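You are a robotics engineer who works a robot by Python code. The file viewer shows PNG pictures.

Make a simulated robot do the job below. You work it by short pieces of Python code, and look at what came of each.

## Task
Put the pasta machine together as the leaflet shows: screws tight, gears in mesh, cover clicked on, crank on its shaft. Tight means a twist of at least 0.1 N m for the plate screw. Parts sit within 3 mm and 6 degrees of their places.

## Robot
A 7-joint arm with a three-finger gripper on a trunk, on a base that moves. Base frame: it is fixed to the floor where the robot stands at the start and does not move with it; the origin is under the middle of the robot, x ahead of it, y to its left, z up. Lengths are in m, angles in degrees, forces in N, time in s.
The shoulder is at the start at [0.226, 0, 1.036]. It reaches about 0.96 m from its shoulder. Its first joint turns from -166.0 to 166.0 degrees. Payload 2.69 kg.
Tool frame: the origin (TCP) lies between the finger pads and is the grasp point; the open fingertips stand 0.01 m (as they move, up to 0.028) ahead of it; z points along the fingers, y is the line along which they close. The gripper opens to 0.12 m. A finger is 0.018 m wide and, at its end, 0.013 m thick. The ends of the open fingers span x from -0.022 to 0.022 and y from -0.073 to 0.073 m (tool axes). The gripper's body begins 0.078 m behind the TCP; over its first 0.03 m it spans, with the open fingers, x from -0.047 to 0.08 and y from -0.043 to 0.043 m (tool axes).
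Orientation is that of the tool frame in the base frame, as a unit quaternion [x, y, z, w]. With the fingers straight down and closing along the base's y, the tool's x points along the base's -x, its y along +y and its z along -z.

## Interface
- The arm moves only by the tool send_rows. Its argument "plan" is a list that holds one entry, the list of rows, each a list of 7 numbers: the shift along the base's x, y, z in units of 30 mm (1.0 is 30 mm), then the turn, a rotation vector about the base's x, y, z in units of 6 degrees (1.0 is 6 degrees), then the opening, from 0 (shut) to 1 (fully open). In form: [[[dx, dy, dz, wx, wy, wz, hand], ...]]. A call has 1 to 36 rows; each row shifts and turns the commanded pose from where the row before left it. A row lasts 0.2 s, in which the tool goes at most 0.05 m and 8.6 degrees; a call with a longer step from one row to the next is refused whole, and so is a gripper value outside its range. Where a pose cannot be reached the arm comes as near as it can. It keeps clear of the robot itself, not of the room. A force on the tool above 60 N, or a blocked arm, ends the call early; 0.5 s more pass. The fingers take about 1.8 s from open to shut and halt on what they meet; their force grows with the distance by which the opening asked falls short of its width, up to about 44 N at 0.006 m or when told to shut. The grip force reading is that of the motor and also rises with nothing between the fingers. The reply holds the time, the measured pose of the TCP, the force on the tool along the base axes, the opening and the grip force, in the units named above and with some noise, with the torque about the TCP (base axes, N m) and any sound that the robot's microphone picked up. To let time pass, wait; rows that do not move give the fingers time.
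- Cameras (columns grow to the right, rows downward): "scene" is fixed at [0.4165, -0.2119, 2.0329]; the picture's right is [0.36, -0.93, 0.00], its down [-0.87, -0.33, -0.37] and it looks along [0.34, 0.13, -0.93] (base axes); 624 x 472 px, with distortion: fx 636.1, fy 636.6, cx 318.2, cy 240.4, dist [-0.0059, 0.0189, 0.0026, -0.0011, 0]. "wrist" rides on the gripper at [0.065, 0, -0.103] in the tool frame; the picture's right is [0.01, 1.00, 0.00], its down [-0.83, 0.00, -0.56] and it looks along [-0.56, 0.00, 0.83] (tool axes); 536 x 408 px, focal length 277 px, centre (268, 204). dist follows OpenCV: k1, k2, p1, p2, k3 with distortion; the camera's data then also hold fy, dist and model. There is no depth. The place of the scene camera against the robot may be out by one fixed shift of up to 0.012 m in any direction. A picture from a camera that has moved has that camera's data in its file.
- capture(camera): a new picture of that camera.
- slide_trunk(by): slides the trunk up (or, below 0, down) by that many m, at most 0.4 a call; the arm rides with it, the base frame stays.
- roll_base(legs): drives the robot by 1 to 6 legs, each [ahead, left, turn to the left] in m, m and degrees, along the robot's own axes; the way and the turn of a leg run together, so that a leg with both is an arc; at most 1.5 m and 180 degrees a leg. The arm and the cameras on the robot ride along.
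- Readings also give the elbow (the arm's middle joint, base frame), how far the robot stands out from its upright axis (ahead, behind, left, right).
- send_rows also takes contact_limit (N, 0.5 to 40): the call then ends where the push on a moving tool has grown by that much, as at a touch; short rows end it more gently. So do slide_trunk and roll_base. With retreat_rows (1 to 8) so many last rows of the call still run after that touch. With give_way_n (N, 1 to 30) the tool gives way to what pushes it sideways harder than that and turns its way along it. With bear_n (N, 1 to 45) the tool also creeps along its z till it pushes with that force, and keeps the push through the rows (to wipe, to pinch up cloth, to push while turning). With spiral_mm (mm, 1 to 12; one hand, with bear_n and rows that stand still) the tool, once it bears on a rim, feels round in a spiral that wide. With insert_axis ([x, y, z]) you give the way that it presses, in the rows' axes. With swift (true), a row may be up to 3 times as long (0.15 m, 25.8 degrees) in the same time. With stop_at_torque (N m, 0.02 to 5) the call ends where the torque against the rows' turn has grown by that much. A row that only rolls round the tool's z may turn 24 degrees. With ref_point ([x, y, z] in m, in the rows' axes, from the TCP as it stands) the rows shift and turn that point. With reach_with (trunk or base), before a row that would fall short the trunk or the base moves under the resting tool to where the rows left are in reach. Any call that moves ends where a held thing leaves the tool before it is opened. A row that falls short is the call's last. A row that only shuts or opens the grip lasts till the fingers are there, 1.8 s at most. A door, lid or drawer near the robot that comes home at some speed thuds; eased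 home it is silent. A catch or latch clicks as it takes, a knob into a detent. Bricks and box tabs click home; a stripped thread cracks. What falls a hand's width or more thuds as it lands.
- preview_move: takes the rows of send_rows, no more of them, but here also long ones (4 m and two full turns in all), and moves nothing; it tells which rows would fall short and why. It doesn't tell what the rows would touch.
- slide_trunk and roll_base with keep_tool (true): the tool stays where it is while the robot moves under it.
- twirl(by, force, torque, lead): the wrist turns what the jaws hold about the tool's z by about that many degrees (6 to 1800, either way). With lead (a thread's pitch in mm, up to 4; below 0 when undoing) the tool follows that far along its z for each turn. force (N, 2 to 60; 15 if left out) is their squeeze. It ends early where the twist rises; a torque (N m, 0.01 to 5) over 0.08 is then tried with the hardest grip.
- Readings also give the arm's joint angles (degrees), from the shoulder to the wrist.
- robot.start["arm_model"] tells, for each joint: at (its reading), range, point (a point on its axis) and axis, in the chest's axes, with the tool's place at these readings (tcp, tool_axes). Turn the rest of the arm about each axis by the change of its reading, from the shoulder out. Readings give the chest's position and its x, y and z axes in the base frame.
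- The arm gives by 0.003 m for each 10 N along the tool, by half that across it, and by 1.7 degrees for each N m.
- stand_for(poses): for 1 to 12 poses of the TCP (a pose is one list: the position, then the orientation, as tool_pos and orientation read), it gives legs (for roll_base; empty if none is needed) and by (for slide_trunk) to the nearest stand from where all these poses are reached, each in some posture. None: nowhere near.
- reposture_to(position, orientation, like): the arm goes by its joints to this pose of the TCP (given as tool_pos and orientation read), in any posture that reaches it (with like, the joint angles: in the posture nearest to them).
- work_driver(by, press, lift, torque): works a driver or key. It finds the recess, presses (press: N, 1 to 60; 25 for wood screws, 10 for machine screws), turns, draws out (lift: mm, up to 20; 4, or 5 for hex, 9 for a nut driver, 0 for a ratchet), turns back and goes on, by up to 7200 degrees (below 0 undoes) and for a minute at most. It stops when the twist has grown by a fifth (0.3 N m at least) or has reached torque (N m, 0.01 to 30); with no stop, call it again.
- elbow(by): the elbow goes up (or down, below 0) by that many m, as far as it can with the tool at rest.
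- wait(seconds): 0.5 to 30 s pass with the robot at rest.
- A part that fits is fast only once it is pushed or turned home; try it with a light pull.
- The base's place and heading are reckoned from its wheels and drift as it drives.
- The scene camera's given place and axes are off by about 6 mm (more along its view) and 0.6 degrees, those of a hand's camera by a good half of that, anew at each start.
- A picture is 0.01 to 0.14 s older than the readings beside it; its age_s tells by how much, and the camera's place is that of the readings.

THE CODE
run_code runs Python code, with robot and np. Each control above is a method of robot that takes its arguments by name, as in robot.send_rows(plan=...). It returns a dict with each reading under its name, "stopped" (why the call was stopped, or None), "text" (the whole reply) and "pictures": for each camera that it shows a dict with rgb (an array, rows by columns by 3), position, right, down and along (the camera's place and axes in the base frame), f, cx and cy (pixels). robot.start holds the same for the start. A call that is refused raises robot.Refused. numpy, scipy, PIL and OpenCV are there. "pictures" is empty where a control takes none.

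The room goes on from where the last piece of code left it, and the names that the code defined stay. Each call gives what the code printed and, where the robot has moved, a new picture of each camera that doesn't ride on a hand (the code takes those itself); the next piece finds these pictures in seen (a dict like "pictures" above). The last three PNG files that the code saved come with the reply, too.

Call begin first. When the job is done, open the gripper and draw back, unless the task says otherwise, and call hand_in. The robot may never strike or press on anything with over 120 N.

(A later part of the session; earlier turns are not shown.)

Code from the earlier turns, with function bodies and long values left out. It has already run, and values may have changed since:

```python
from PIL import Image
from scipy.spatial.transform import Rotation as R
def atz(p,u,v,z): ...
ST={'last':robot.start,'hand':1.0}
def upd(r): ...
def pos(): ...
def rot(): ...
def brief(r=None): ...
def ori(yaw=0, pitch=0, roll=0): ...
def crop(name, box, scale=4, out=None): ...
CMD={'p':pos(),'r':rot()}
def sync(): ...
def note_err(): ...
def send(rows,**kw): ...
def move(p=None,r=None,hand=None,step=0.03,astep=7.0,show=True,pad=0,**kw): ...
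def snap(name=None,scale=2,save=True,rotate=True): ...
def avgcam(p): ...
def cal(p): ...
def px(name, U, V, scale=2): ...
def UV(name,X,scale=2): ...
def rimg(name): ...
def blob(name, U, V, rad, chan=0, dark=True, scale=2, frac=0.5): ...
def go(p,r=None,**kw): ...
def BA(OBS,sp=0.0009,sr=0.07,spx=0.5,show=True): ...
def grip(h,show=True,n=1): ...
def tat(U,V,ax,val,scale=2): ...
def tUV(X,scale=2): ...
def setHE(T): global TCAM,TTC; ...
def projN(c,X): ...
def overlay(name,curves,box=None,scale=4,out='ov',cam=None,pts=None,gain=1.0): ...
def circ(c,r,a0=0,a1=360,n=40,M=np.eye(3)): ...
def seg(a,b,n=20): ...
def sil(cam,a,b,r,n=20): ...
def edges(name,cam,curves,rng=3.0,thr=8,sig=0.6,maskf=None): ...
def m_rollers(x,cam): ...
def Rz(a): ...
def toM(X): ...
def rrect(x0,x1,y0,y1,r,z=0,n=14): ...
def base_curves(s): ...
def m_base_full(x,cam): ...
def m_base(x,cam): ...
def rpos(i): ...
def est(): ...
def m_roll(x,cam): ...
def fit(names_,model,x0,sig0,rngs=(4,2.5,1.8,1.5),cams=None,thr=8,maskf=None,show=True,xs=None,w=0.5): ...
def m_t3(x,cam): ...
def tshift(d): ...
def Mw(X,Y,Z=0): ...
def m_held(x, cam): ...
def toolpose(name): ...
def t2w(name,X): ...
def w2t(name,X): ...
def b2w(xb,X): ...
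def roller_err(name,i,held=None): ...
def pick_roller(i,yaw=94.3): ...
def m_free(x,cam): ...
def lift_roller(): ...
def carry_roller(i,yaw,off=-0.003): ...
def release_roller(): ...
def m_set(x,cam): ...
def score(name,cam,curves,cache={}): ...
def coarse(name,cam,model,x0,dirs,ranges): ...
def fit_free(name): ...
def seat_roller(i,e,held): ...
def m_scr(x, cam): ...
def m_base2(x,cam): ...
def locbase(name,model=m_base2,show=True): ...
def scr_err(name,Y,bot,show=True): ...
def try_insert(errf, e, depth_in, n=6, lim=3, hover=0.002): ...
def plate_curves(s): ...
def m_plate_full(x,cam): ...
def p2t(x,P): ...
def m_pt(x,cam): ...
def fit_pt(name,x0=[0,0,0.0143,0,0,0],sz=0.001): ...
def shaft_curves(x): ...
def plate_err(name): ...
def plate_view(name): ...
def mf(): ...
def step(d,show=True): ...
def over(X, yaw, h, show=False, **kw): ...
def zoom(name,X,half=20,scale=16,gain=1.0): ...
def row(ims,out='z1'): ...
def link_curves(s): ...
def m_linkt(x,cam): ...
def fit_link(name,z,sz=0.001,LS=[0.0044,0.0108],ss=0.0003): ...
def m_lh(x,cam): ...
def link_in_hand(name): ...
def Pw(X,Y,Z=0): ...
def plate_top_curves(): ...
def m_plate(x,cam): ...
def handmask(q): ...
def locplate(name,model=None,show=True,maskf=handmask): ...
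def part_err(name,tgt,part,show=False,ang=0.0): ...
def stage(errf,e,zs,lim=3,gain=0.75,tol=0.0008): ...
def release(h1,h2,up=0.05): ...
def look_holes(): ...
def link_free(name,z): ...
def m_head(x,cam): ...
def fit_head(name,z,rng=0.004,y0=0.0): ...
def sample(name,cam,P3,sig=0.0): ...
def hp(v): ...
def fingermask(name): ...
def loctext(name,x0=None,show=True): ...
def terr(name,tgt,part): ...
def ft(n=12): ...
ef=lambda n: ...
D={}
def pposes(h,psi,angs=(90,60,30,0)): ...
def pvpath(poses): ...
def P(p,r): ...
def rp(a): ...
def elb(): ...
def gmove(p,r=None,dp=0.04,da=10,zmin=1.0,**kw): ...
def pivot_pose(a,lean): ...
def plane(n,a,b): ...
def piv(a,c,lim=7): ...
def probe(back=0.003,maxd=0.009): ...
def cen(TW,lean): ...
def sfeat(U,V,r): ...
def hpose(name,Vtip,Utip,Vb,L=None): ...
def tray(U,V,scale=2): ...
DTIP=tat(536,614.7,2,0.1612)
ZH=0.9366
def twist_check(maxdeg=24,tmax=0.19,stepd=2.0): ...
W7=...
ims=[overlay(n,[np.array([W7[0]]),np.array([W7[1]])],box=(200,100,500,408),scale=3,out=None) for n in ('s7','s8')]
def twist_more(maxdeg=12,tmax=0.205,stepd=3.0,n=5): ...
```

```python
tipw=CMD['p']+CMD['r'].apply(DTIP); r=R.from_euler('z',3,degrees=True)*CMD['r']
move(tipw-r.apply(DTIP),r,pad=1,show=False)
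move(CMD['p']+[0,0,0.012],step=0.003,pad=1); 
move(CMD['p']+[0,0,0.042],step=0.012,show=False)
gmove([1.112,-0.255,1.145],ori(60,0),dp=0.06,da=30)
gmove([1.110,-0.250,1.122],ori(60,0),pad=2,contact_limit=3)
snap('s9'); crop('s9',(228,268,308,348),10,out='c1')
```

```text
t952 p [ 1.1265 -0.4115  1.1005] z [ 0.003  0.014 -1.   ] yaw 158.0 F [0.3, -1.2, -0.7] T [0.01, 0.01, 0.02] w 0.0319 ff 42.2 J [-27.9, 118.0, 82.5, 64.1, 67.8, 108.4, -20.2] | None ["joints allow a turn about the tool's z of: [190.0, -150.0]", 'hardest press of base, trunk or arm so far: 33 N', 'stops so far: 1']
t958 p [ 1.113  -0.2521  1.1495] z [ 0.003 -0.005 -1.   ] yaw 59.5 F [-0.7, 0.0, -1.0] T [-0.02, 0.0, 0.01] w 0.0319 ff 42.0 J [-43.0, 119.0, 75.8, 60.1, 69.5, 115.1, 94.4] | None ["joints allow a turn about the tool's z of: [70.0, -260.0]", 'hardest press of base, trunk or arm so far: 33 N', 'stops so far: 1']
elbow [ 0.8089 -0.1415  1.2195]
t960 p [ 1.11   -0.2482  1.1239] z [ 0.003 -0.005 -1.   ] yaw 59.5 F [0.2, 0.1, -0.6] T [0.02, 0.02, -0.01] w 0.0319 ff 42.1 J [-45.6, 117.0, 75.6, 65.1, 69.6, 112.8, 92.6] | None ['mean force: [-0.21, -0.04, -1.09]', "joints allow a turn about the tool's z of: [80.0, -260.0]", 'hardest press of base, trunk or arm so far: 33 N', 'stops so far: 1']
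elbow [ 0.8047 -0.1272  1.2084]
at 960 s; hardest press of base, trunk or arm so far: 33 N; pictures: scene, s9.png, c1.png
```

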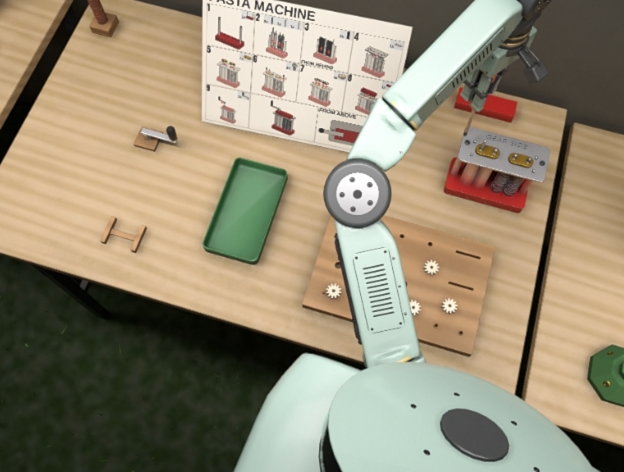

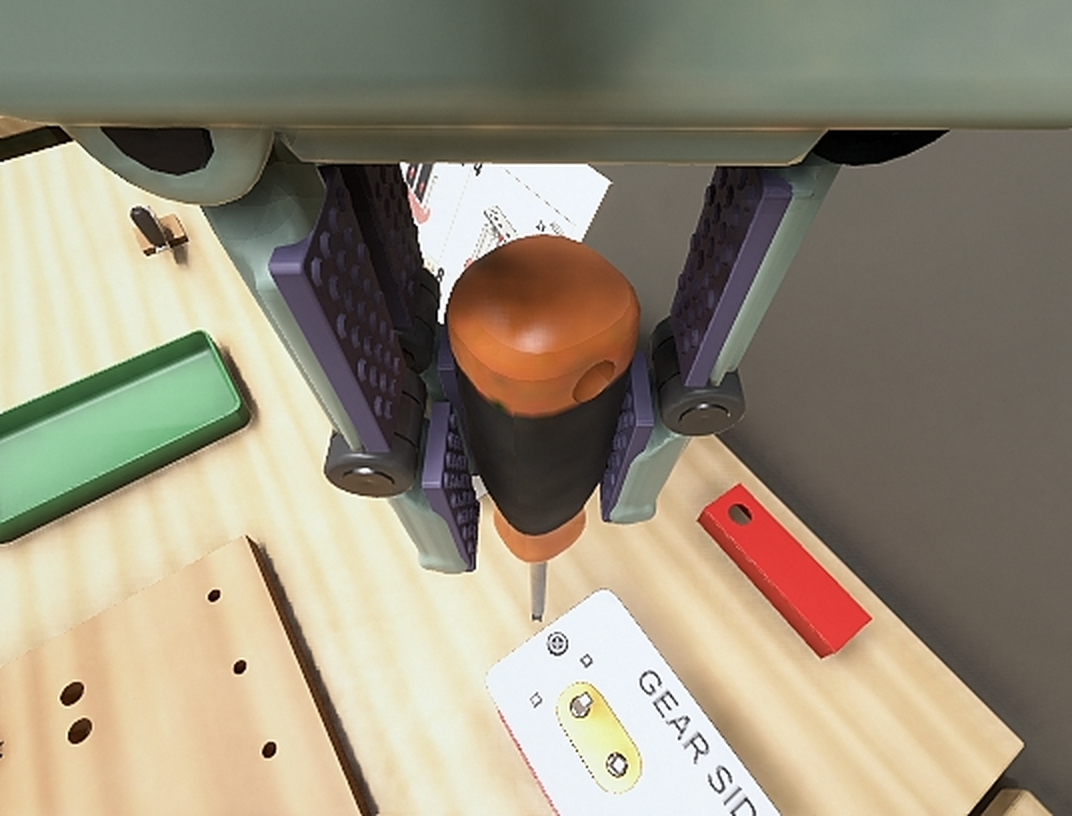

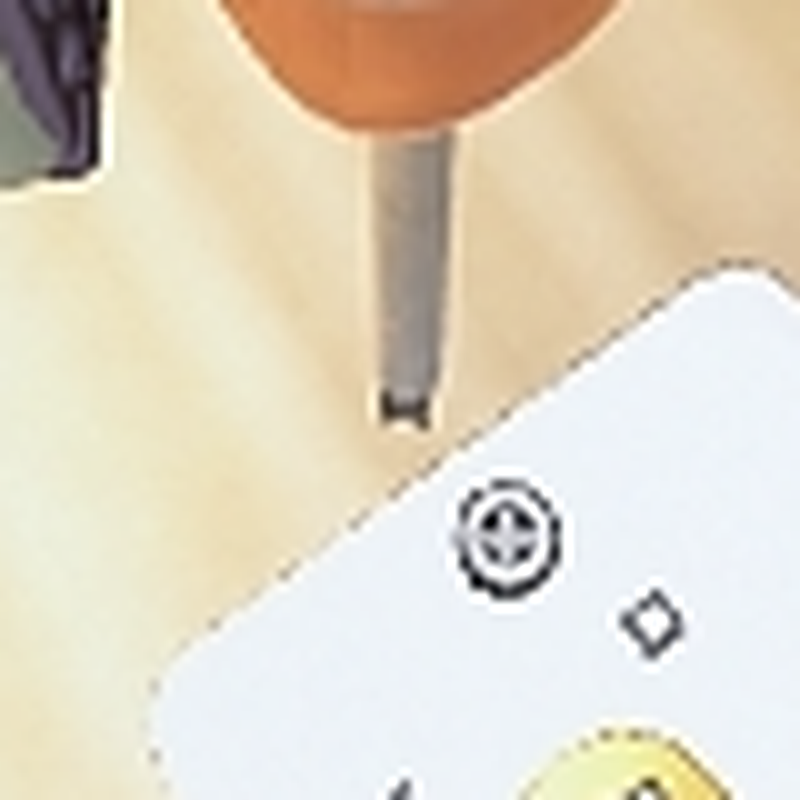

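```python
DTIP=tat(2*268.55,2*308.4,2,0.1612); print(DTIP)
h=atz(*px('s9',2*278.7,2*321.5),ZH); t=t2w('s9',DTIP); e=h-t; print(h,e)
move(CMD['p']+[e[0],e[1],0],step=0.005,show=False,contact_limit=3)
move(CMD['p']+[0,0,e[2]+0.007],step=0.005,pad=2,contact_limit=3)
def headview(n,zh=ZH):
    snap(n,save=False); print(t2w(n,DTIP))
    overlay(n,[circ(np.r_[t2w(n,DTIP)[:2],zh-0.002],0.00525),np.array([t2w(n,DTIP)])],box=(248,288,288,328),scale=20)
headview('s10')
```

```text
[0.0004 0.0007 0.1612]
[ 1.1149 -0.2591  0.9366] [ 0.0057 -0.0105 -0.0262]
t962 p [ 1.1149 -0.2598  1.1041] z [ 0.003 -0.005 -1.   ] yaw 59.5 F [-0.6, 0.2, -0.7] T [-0.01, 0.0, 0.04] w 0.0319 ff 42.1 J [-45.0, 115.4, 76.4, 67.3, 70.1, 111.0, 90.7] | None ['mean force: [0.06, -0.38, -0.83]', "joints allow a turn about the tool's z of: [80.0, -260.0]", 'hardest press of base, trunk or arm so far: 33 N', 'stops so far: 1']
[ 1.115  -0.2609  0.9426]
at 962 s; hardest press of base, trunk or arm so far: 33 N; pictures: scene, ov.png
```

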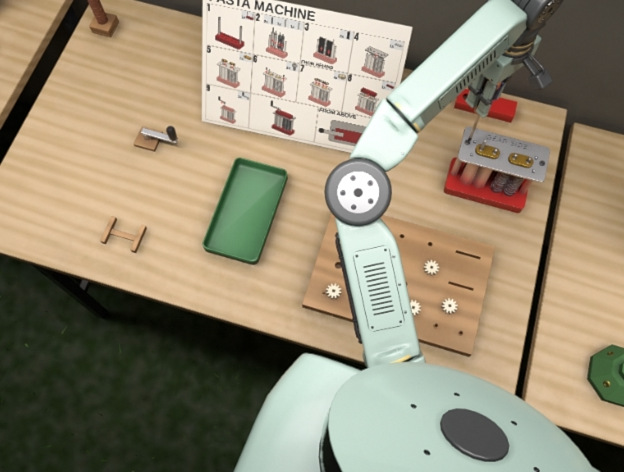

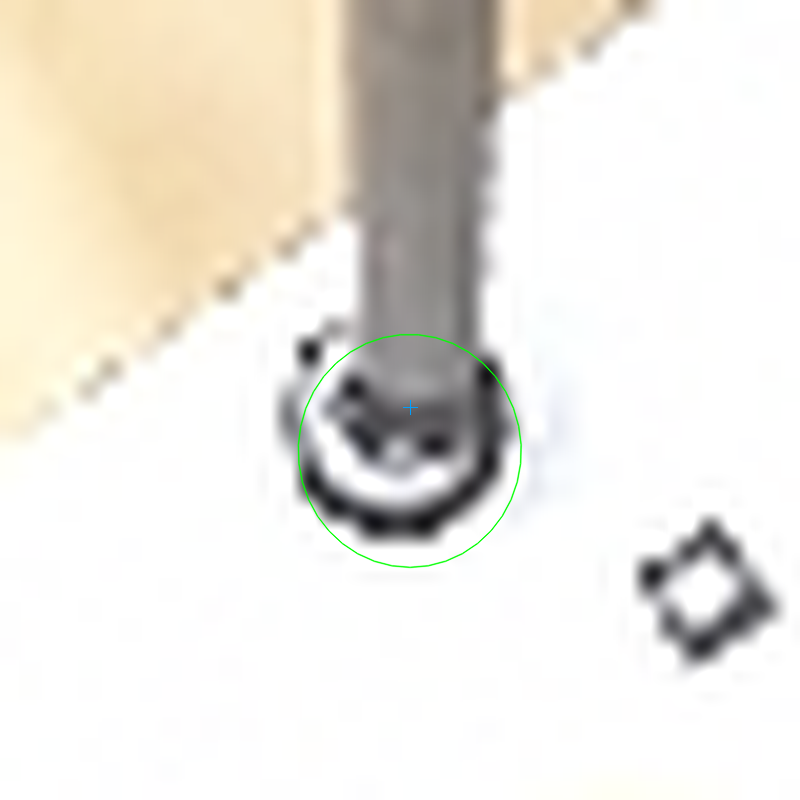

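```python
move(tshift([-0.0012,0.0006,0]),step=0.003,pad=3); headview('s11')
```

```text
t963 p [ 1.1156 -0.2594  1.1038] z [ 0.003 -0.005 -1.   ] yaw 59.5 F [0.5, 0.1, -1.4] T [-0.01, -0.02, 0.0] w 0.0319 ff 42.4 J [-45.1, 115.4, 76.4, 67.2, 70.1, 111.0, 90.8] | None ['mean force: [0.17, 0.04, -0.96]', "joints allow a turn about the tool's z of: [80.0, -260.0]", 'hardest press of base, trunk or arm so far: 33 N', 'stops so far: 1']
[ 1.1154 -0.2604  0.9426]
at 963 s; hardest press of base, trunk or arm so far: 33 N; pictures: scene, ov.png
```

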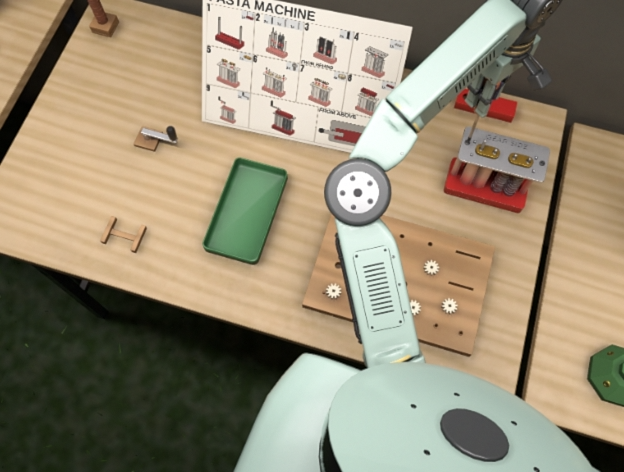

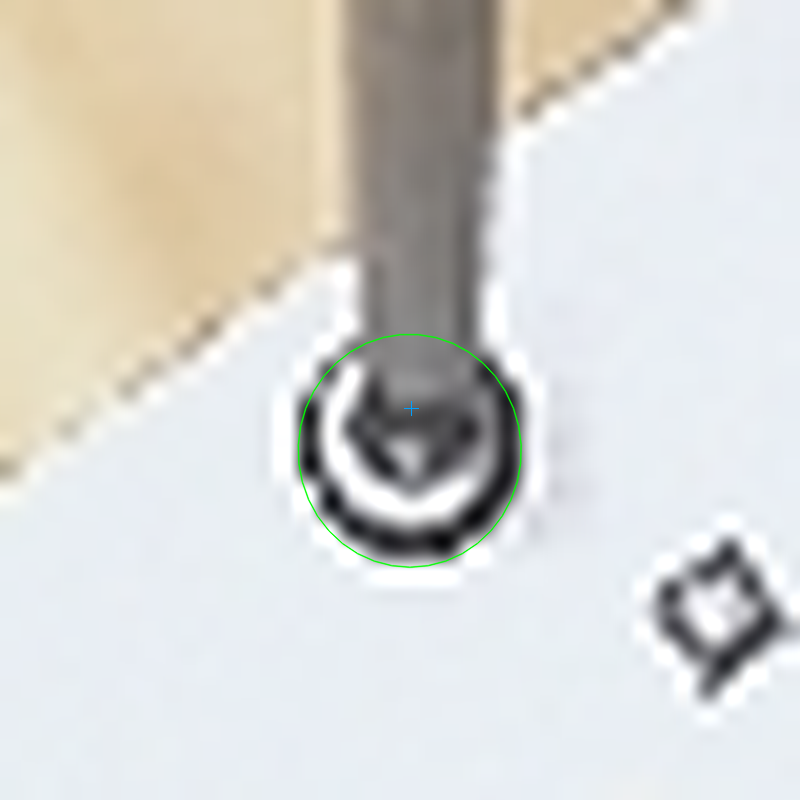

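```python
r=upd(robot.work_driver(by=2200,press=10,lift=4,torque=0.2)); sync(); print(r['text'])
snap('s12'); crop('s12',(228,268,308,348),10,out='c1')
```

```text
time_s: 1027.6
tool_pos: [1.1161, -0.2584, 1.0992]
orientation: [-0.188, 0.982, -0.002, 0.003]
force: [0.1, 0.0, -0.6]
torque: [0.02, -0.01, -0.01]
grip_width: 0.0319
finger_force: 41.8
joint angles: [-43.9, 110.1, 69.5, 68.2, 77.4, 115.3, 126.7]
elbow: [0.8228, -0.1187, 1.171]
trunk travel left (down, up): [-0.613, 0.0]
robot x, y, heading: [0.3305, -0.3191, -0.8]
stands out: [0.834, 0.306, 0.306, 0.306]
chest position: [0.4576, -0.3221, 1.0361]
chest axes: [[0.9999, -0.0127, -0.0001], [0.0127, 0.9999, 0.0], [0.0001, 0.0, 1.0]]
hardest press of base, trunk or arm so far: 33 N
stops so far: 1
turned: 898.0
at 1028 s; hardest press of base, trunk or arm so far: 33 N; pictures: scene, s12.png, c1.png
```

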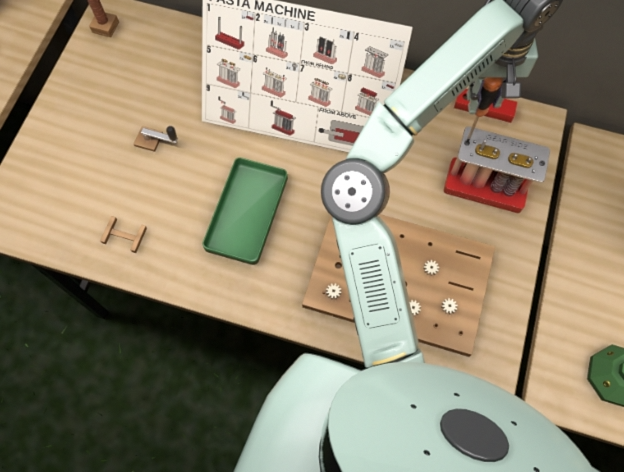

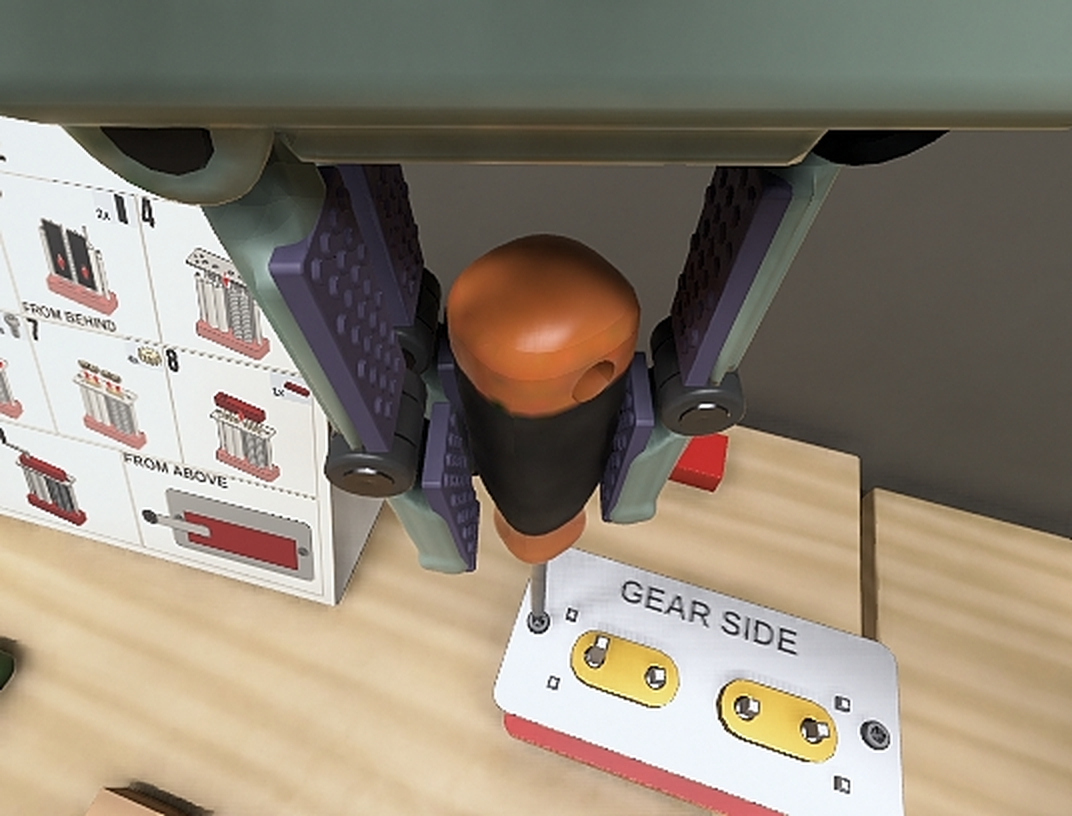

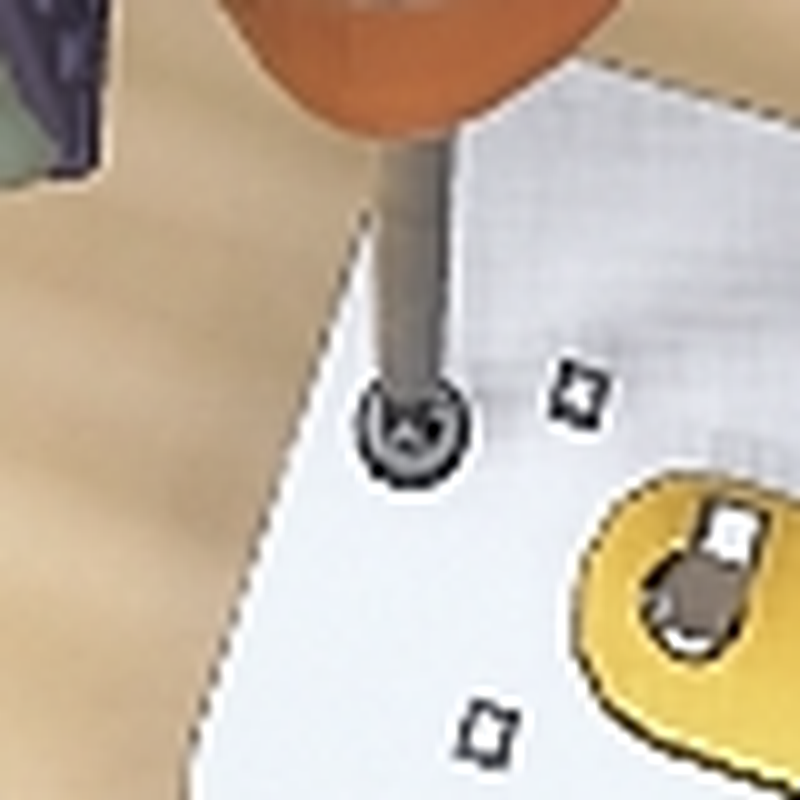

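```python
r=upd(robot.work_driver(by=2200,press=10,lift=4,torque=0.2)); sync(); print(r['text'])
snap('s13'); crop('s13',(228,268,308,348),10,out='c1')
```

```text
time_s: 1063.4
tool_pos: [1.1148, -0.2592, 1.092]
orientation: [0.903, -0.429, -0.006, -0.002]
force: [-0.6, -1.6, -1.6]
torque: [0.08, -0.02, -0.04]
grip_width: 0.0319
finger_force: 42.5
joint angles: [-45.0, 114.1, 76.1, 68.3, 71.5, 111.5, 20.3]
elbow: [0.8123, -0.1185, 1.1907]
trunk travel left (down, up): [-0.613, 0.001]
robot x, y, heading: [0.3305, -0.3191, -0.8]
stands out: [0.85, 0.306, 0.306, 0.306]
chest position: [0.4589, -0.321, 1.0357]
chest axes: [[0.9999, -0.0127, 0.0], [0.0127, 0.9999, 0.0], [0.0, 0.0, 1.0]]
hardest press of base, trunk or arm so far: 33 N
stops so far: 1
turned: 633.0
stopped: the twist has grown
at 1063 s; hardest press of base, trunk or arm so far: 33 N; pictures: scene, s13.png, c1.png
```

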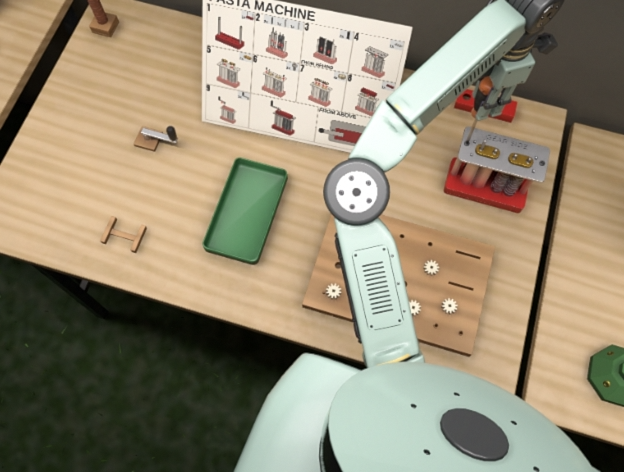

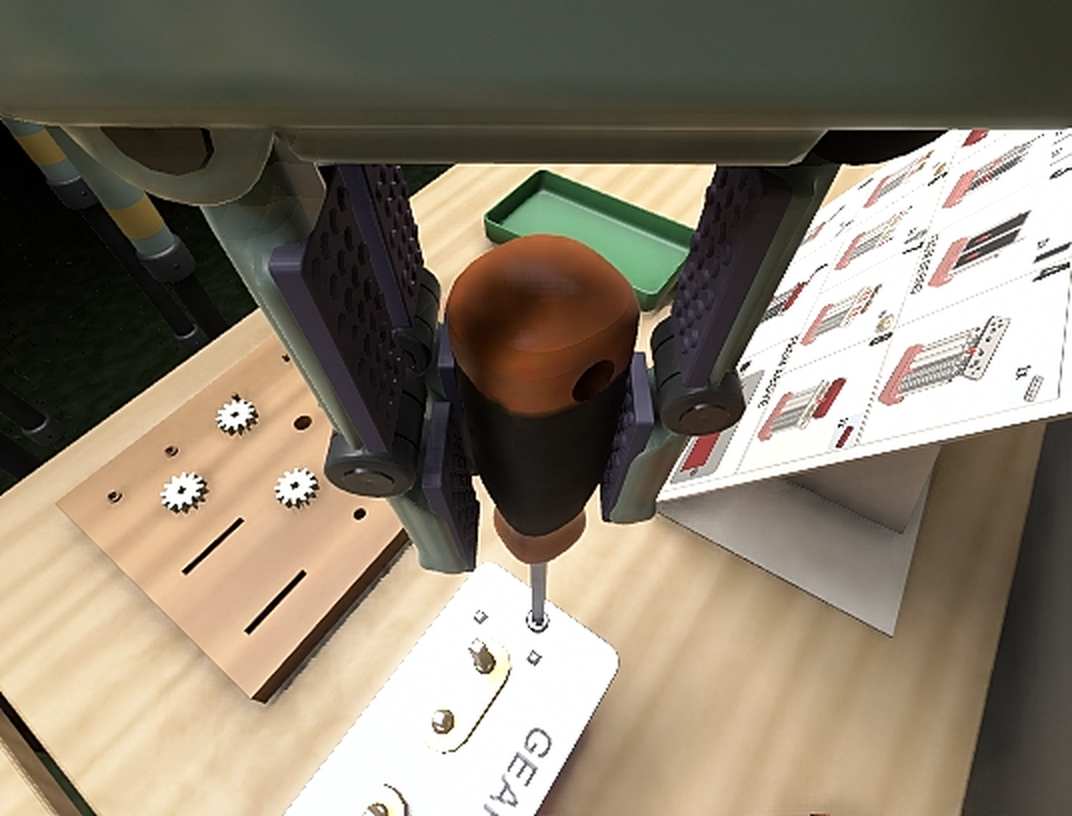

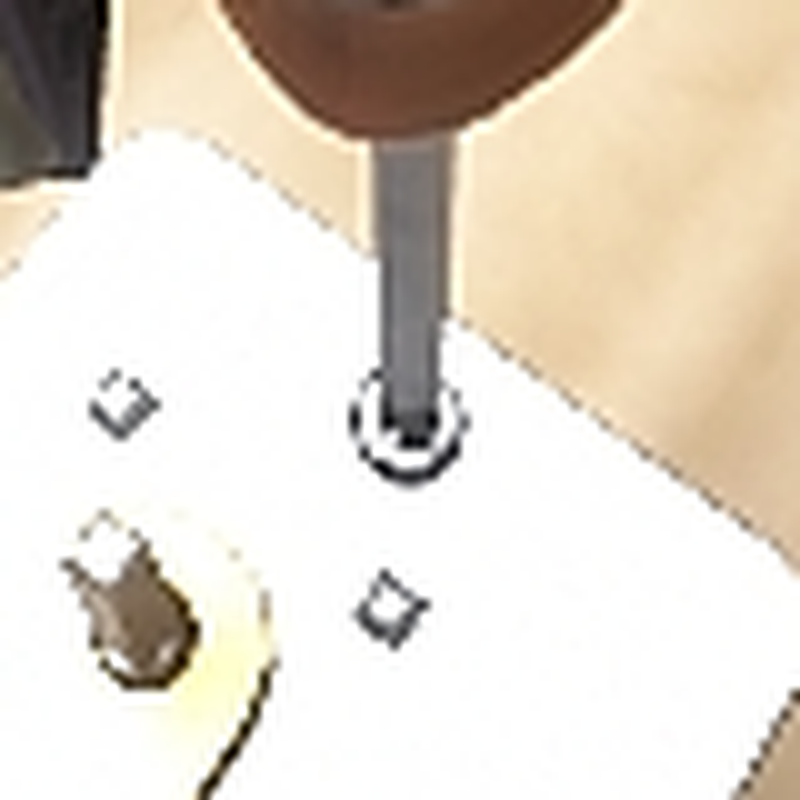

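```python
for i in range(8):
    f=step([0,0,-0.001],show=False)
    if f[2]>7.5: break
F,T,sd=ft(5); print('press',F.round(1),T.round(3),pos())
twist_more(maxdeg=39,tmax=0.195,stepd=3,n=5)
snap('s14')
```

```text
press [-0.2 -0.1  8.4] [-0.004  0.016  0.022] [ 1.1157 -0.2598  1.0933]
3 F [-0.4  0.1  8.3] Tz 0.014 T [0.03 0.08 0.01] z 1.0932 []
6 F [-0.5  0.6  8.2] Tz 0.110 T [0.1  0.09 0.11] z 1.0921 []
9 F [0.2 0.2 8.4] Tz 0.120 T [ 0.03 -0.05  0.12] z 1.0929 []
12 F [0.3 0.8 8.3] Tz 0.134 T [ 0.12 -0.05  0.13] z 1.0924 []
15 F [0.5 0.8 8.1] Tz 0.148 T [ 0.13 -0.06  0.15] z 1.0929 []
18 F [1.4 0.2 8.1] Tz 0.092 T [ 0.08 -0.2   0.09] z 1.0931 []
21 F [1.1 1.1 8.3] Tz 0.138 T [ 0.17 -0.2   0.14] z 1.0927 []
24 F [1.  1.  8.3] Tz 0.162 T [ 0.17 -0.21  0.16] z 1.0916 []
27 F [1.5 0.4 8.7] Tz 0.170 T [ 0.02 -0.24  0.17] z 1.0929 []
30 F [0.7 0.1 8.9] Tz 0.126 T [ 0.04 -0.14  0.13] z 1.093 []
33 F [1.5 0.4 8.7] Tz 0.162 T [ 0.06 -0.24  0.16] z 1.093 []
36 F [ 1.3  0.1 10.2] Tz 0.170 T [ 0.05 -0.23  0.17] z 1.0935 []
39 F [ 1.4  0.3 10.1] Tz 0.194 T [ 0.03 -0.22  0.19] z 1.0935 []
at 1110 s; hardest press of base, trunk or arm so far: 33 N; pictures: scene, s14.png
```

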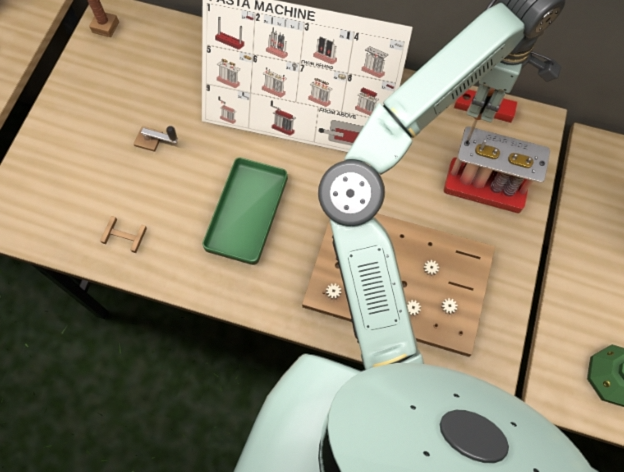

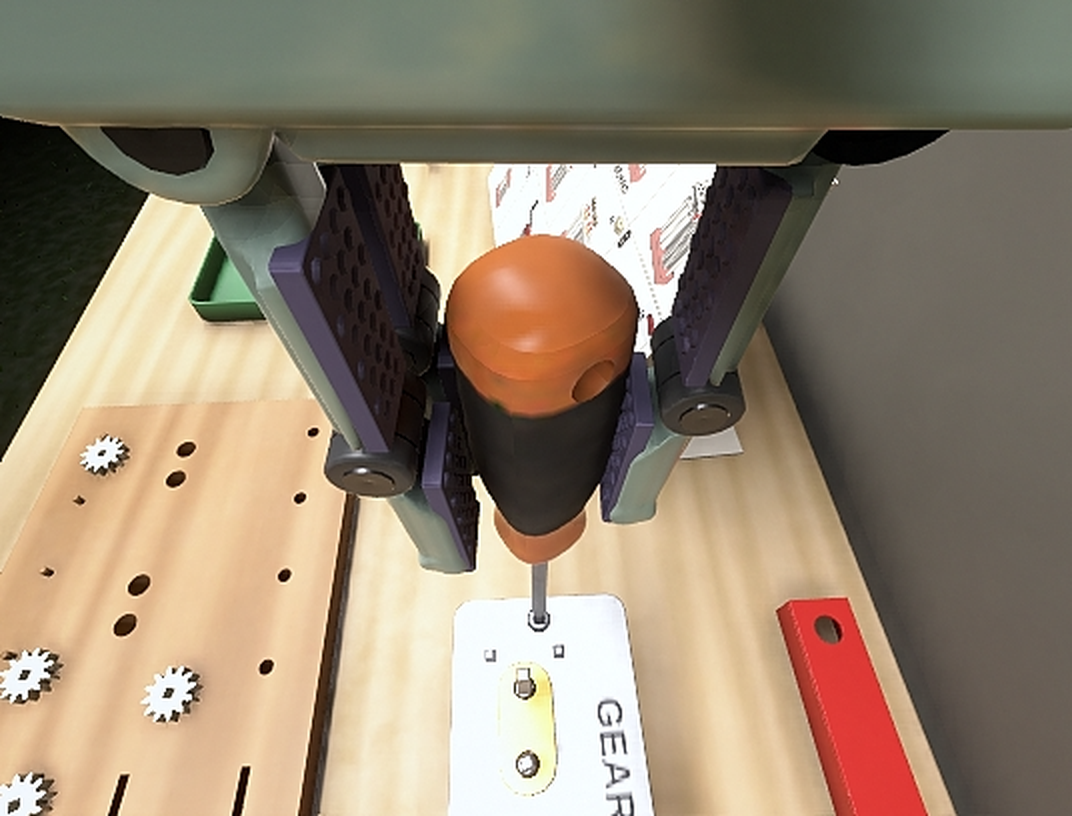

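```python
twist_more(maxdeg=6,tmax=0.2,stepd=3,n=6)
tipw=CMD['p']+CMD['r'].apply(DTIP); r=R.from_euler('z',3,degrees=True)*CMD['r']
move(tipw-r.apply(DTIP)+[-0.001,0,0],r,pad=1,show=False)
move(CMD['p']+[0,0,0.012],step=0.003,pad=1); 
move(CMD['p']+[0,0,0.045],step=0.012,show=False)
gmove([1.06,-0.30,1.15],ori(80,0),dp=0.06,da=30,pad=1); snap('s15')
```

```text
3 F [1.1 0.  9.8] Tz 0.087 T [ 0.02 -0.16  0.09] z 1.0935 []
6 F [1.3 0.1 9.8] Tz 0.205 T [ 0.06 -0.2   0.2 ] z 1.0928 []
t1119 p [ 1.1121 -0.2624  1.1013] z [-0.001  0.013 -1.   ] yaw 87.4 F [-0.9, 0.2, -0.3] T [-0.01, 0.02, 0.0] w 0.0319 ff 42.1 J [-44.7, 112.6, 72.5, 68.9, 74.3, 113.7, 61.0] | None ["joints allow a turn about the tool's z of: [110.0, -230.0]", 'hardest press of base, trunk or arm so far: 33 N', 'stops so far: 1']
t1122 p [ 1.0603 -0.3001  1.1502] z [-0.    -0.006 -1.   ] yaw 80.3 F [1.3, 0.4, -0.8] T [0.01, 0.01, -0.01] w 0.0319 ff 41.8 J [-47.7, 118.7, 69.4, 75.4, 64.5, 114.7, 60.2] | None ["joints allow a turn about the tool's z of: [110.0, -230.0]", 'hardest press of base, trunk or arm so far: 33 N', 'stops so far: 1']
elbow [ 0.7917 -0.1182  1.2203]
at 1122 s; hardest press of base, trunk or arm so far: 33 N; pictures: scene, s15.png
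```

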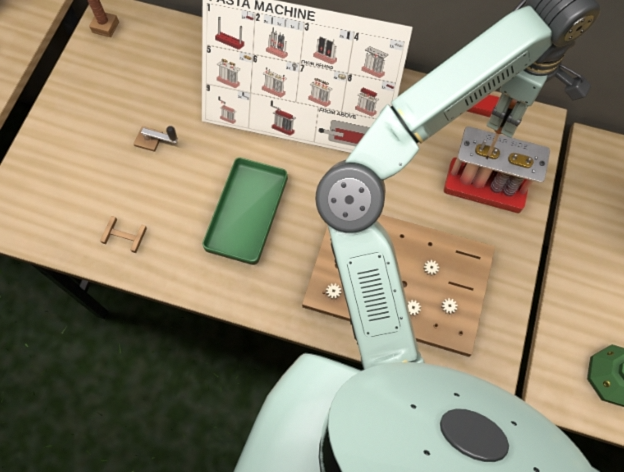

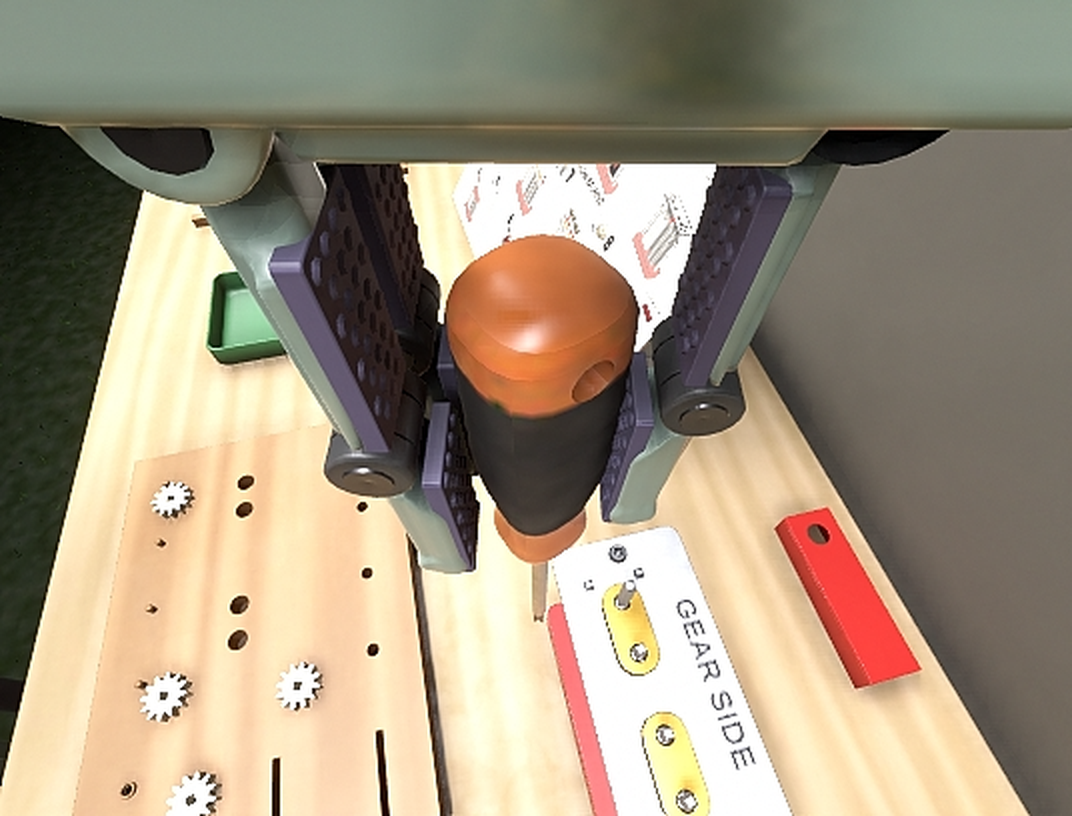

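```python
ok=gmove([0.97,-0.28,1.15],ori(20,0),dp=0.06,da=30)
assert ok
r=upd(robot.roll_base(legs=[[-0.06,0,0],[-0.008,0.72,0]])); sync(); brief(); print(r['robot x, y, heading'],elb())
gmove([1.02,0.50,1.0],ori(8,0),dp=0.06,da=30,pad=2); snap('u1')
```

```text
t1126 p [ 0.9685 -0.2806  1.1492] z [ 0.001 -0.006 -1.   ] yaw 20.3 F [0.3, 0.5, -1.0] T [-0.02, 0.0, -0.02] w 0.0319 ff 42.3 J [-61.6, 116.2, 58.5, 94.0, 57.9, 115.7, 111.5] | None ["joints allow a turn about the tool's z of: [60.0, -280.0]", 'hardest press of base, trunk or arm so far: 33 N', 'stops so far: 1']
elbow [ 0.738  -0.0655  1.2106]
t1132 p [0.909  0.4202 1.1492] z [-0.001 -0.006 -1.   ] yaw 19.9 F [-0.1, 0.0, -0.6] T [-0.04, 0.03, 0.0] w 0.0319 ff 42.2 J [-61.5, 116.3, 58.6, 93.9, 57.9, 115.7, 111.4] | None ['hardest press of base, trunk or arm so far: 33 N', 'stops so far: 1']
[0.2725, 0.379, -1.1] [0.6786 0.6398 1.2112]
t1135 p [1.019  0.4992 0.9995] z [ 0.002 -0.004 -1.   ] yaw 7.9 F [0.1, 0.2, -0.4] T [0.02, 0.02, 0.03] w 0.0319 ff 42.1 J [-59.1, 104.6, 75.6, 86.3, 75.8, 104.8, 139.9] | None ['mean force: [0.55, 0.08, -1.47]', "joints allow a turn about the tool's z of: [30.0, -320.0]", 'hardest press of base, trunk or arm so far: 33 N', 'stops so far: 1']
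elbow [0.7071 0.6539 1.1356]
at 1135 s; hardest press of base, trunk or arm so far: 33 N; pictures: scene, u1.png
```

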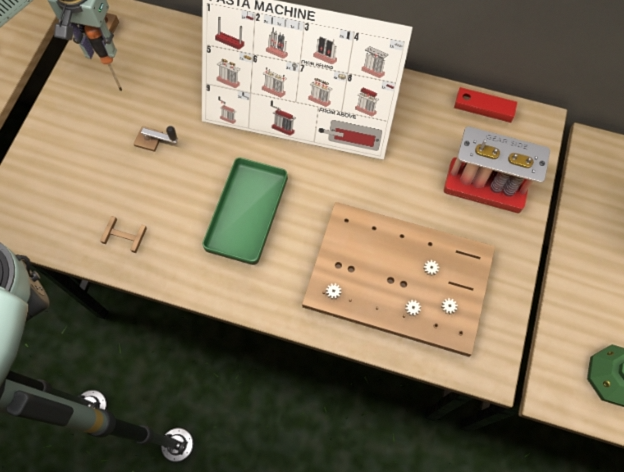

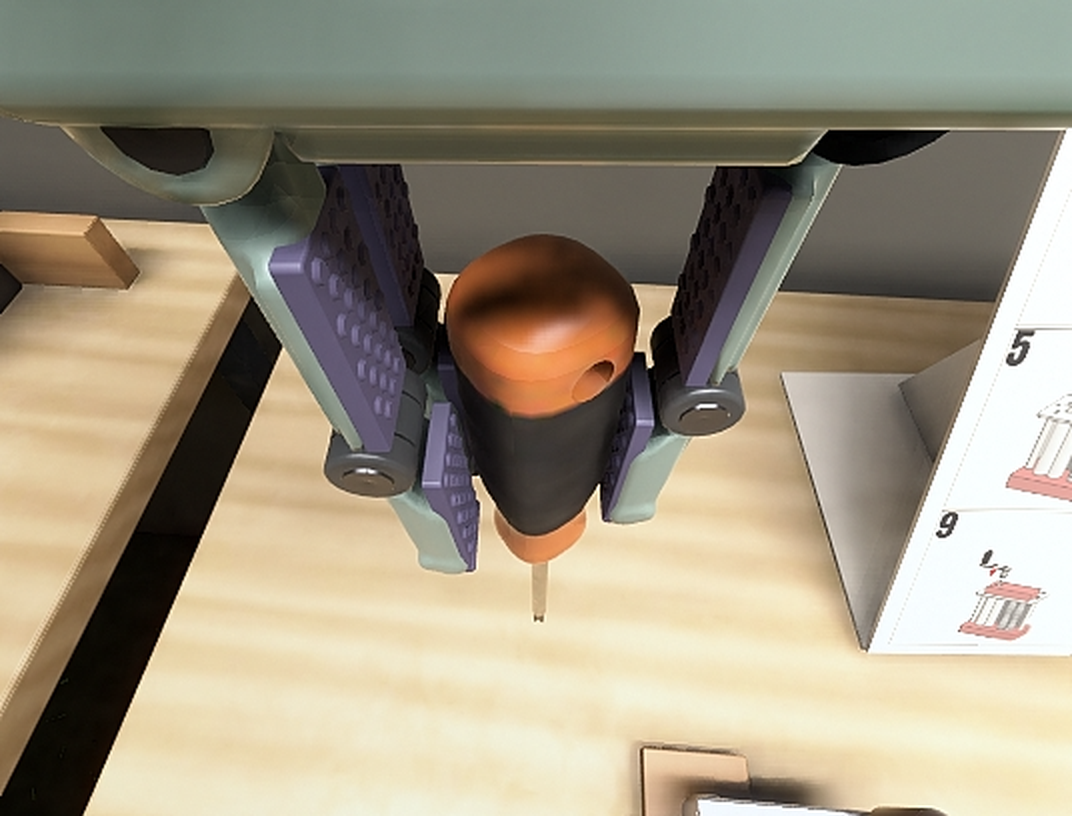

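```python
print(atz(*px('u1',868,651),0.782), D['lf'], atz(*px('u1',781,373),0.782), D['lb'])
gmove([1.07,0.53,0.955],ori(8,0),dp=0.06)
r=move([1.07,0.53,0.935],step=0.002,contact_limit=2.5,pad=2)
CT=np.array([-0.0015,0.001,0.004]); LD=0.1572
u8=np.array([np.cos(np.radians(8)),np.sin(np.radians(8)),0])
C=CMD['p']+CMD['r'].apply(CT); TW=C-[0,0,LD]; print(TW)
ARC=dict(L=LD)
def arc(th,target=4.0):
    t=np.radians(th); ax=np.cos(t)*np.array([0,0,1])-np.sin(t)*u8
    for k in range(4):
        c=TW+ARC['L']*ax
        res=move(c-CMD['r'].apply(CT),step=0.004,pad=3,contact_limit=12,show=False)
        f=np.array(res.get('mean force',res['force']))+[0,0,0.9]; fa=f@ax
        if res['stopped'] or abs(fa-target)<2: break
        ARC['L']-=np.clip((target-fa)/2500,-0.002,0.0015)
    print(th,'F',f.round(1),'ax %.1f'%fa,'T',res['torque'],'L %.4f'%ARC['L'],'w',res['grip_width'],'elb',elb()[2],res['stopped'] or '')
    return res
for th in (0,2,5,9,14,20):
    res=arc(th)
    if res['stopped']: break
snap('u2')
```

```text
[1.0417 0.3216 0.782 ] [1.0447 0.3175 0.7821] [1.2288 0.3493 0.782 ] [1.2312 0.3443 0.7823]
t1137 p [1.0704 0.5299 0.9544] z [ 0.002 -0.004 -1.   ] yaw 7.9 F [-0.4, 0.1, -0.9] T [-0.03, 0.02, -0.01] w 0.0319 ff 41.7 J [-54.2, 101.3, 80.6, 75.0, 81.3, 101.7, 148.1] | None ["joints allow a turn about the tool's z of: [20.0, -330.0]", 'hardest press of base, trunk or arm so far: 33 N', 'stops so far: 1']
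elbow [0.7351 0.6374 1.1124]
t1140 p [1.0687 0.5306 0.9405] z [ 0.004 -0.004 -1.   ] yaw 7.9 F [-0.5, 0.9, 0.9] T [-0.03, -0.03, 0.03] w 0.0319 ff 42.1 J [-55.0, 100.2, 81.3, 76.5, 81.9, 100.6, 147.7] | stopped in row 11: the force on the tool changed by as much as was asked; the commanded pose now lies on the row's line, as far along as the tool got ["joints allow a turn about the tool's z of: [20.0, -330.0]", 'hardest press of base, trunk or arm so far: 33 N', 'stops so far: 1', "stopped in row 11: the force on the tool changed by as much as was asked; the commanded pose now lies on the row's line, as far along as the tool got"]
[1.0701 0.5318 0.7793]
0 F [ 0.  -0.2  3.2] ax 3.2 T [-0.01, -0.01, -0.03] L 0.1560 w 0.0319 elb 1.1041 
2 F [0.8 0.4 3.6] ax 3.6 T [-0.01, -0.16, 0.0] L 0.1560 w 0.0319 elb 1.1046 
5 F [ 1.  -0.2  3.6] ax 3.5 T [0.01, -0.16, 0.01] L 0.1560 w 0.0319 elb 1.1056 
9 F [1.2 0.  6. ] ax 5.7 T [0.09, -0.19, 0.02] L 0.1560 w 0.0319 elb 1.1042 
14 F [1.2 0.6 5.3] ax 4.8 T [0.1, -0.23, 0.01] L 0.1578 w 0.0319 elb 1.1038 
20 F [0.6 0.1 5. ] ax 4.5 T [0.12, -0.23, 0.0] L 0.1598 w 0.0319 elb 1.1022
at 1151 s; hardest press of base, trunk or arm so far: 33 N; pictures: scene, u2.png
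```

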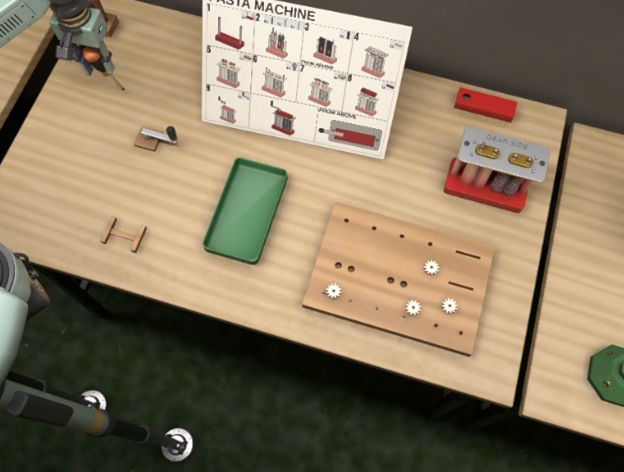

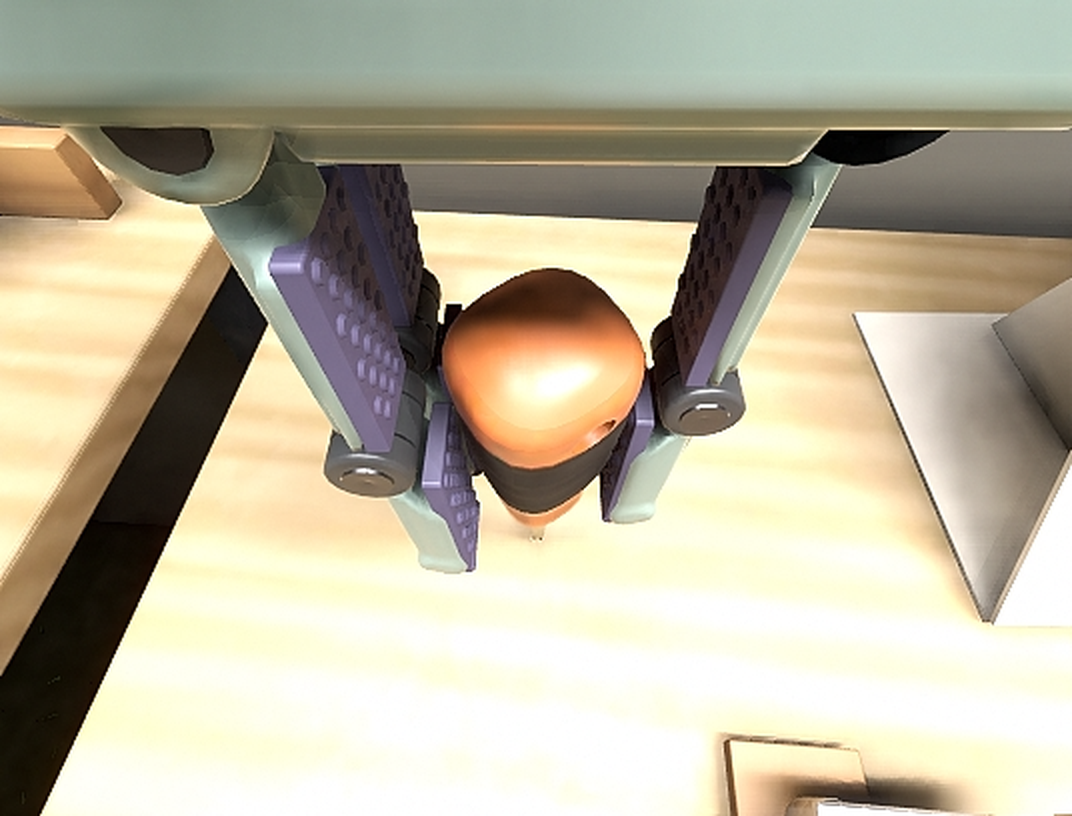

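```python
tw=atz(*px('u2',537,538),0.7797); C=pos()+rot().apply(CT); print(tw,C,np.linalg.norm(C-tw))
Cc=CMD['p']+CMD['r'].apply(CT)
TW=np.array([tw[0],Cc[1]+(tw[0]-Cc[0])*u8[1]/u8[0],0.7795]); ARC['L']=np.linalg.norm(Cc-TW); th0=np.degrees(np.arccos((Cc-TW)[2]/ARC['L'])); print(th0,ARC)
for th in (th0+3,th0+8,th0+15,th0+23,th0+32):
    res=arc(round(th,1),target=2.8)
    if res['stopped']: break
snap('u3')
```

```text
[1.052  0.5278 0.7797] [1.0174 0.5224 0.9332] 0.15745723044351098
13.634684317032654 {'L': np.float64(0.1543201636830579)}
16.6 F [ 1.  -0.5  3.4] ax 3.0 T [-0.03, -0.28, -0.02] L 0.1560 w 0.0319 elb 1.1001 
21.6 F [ 0.4 -0.2  5.2] ax 4.6 T [-0.02, -0.29, -0.02] L 0.1560 w 0.0319 elb 1.0982 
28.6 F [ 0.3 -0.   3.5] ax 2.9 T [0.03, -0.29, -0.01] L 0.1575 w 0.0319 elb 1.096 
36.6 F [ 0.7 -0.3  3.2] ax 2.2 T [0.02, -0.33, -0.03] L 0.1575 w 0.0319 elb 1.0884 
45.6 F [-0.2  0.4  3.3] ax 2.4 T [0.05, -0.31, 0.03] L 0.1586 w 0.0319 elb 1.0786
at 1164 s; hardest press of base, trunk or arm so far: 33 N; pictures: scene, u3.png
```

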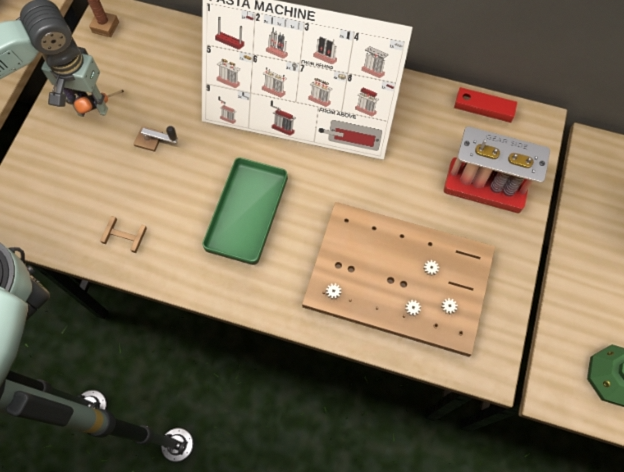

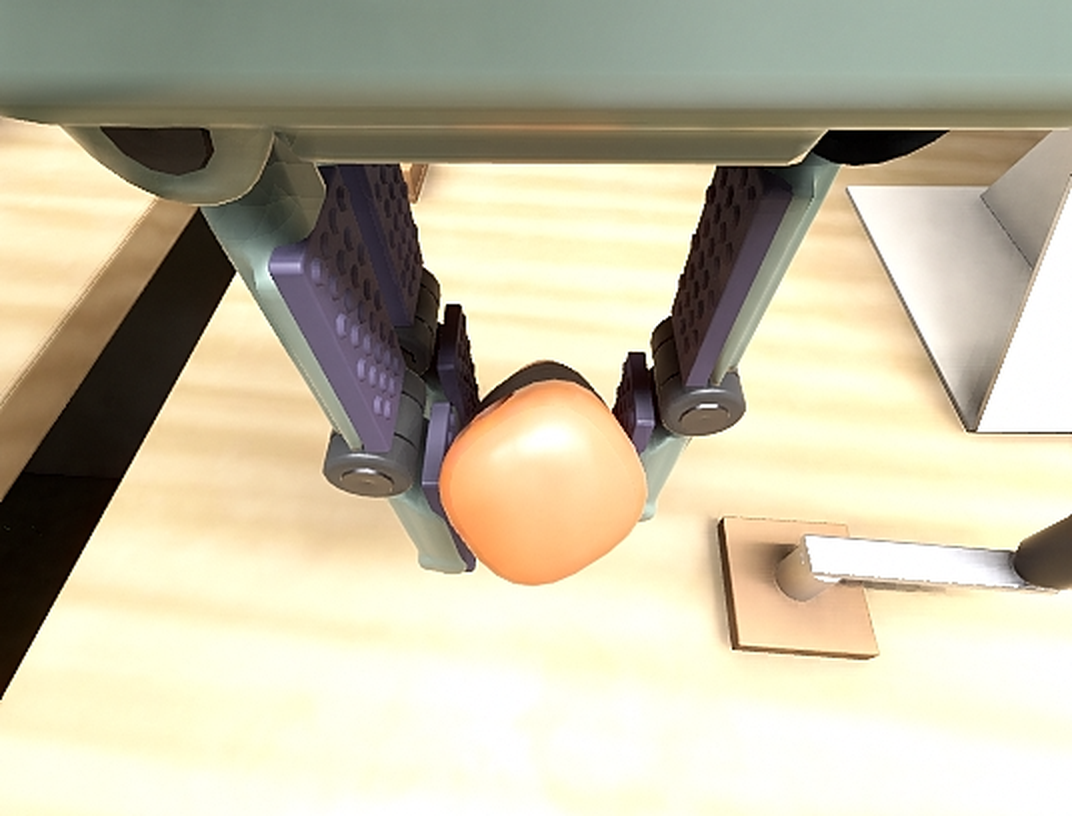

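```python
for th in (54,62,70,77):
    t=np.radians(th); ax=np.cos(t)*np.array([0,0,1])-np.sin(t)*u8
    res=move(TW+ARC['L']*ax+[0,0,0.001]-CMD['r'].apply(CT),step=0.004,pad=3,contact_limit=8,show=False)
    print(th,res.get('mean force',res['force']),res['torque'],res['grip_width'],pos(),elb()[2],res['stopped'] or '')
    if res['stopped']: break
snap('u4')
```

```text
54 [-0.53, -0.36, 2.62] [0.08, -0.37, 0.0] 0.0319 [0.9255 0.5088 0.8796] 1.0714 
62 [-0.12, -0.06, 2.0] [0.04, -0.39, -0.05] 0.0319 [0.9114 0.5079 0.8605] 1.0627 
70 [-0.03, 0.26, 2.58] [0.11, -0.42, 0.02] 0.0319 [0.9049 0.5049 0.839 ] 1.0509 
77 [-0.92, 0.0, 2.52] [0.09, -0.4, 0.07] 0.0319 [0.8984 0.5046 0.8229] 1.0427
at 1172 s; hardest press of base, trunk or arm so far: 33 N; pictures: scene, u4.png
```

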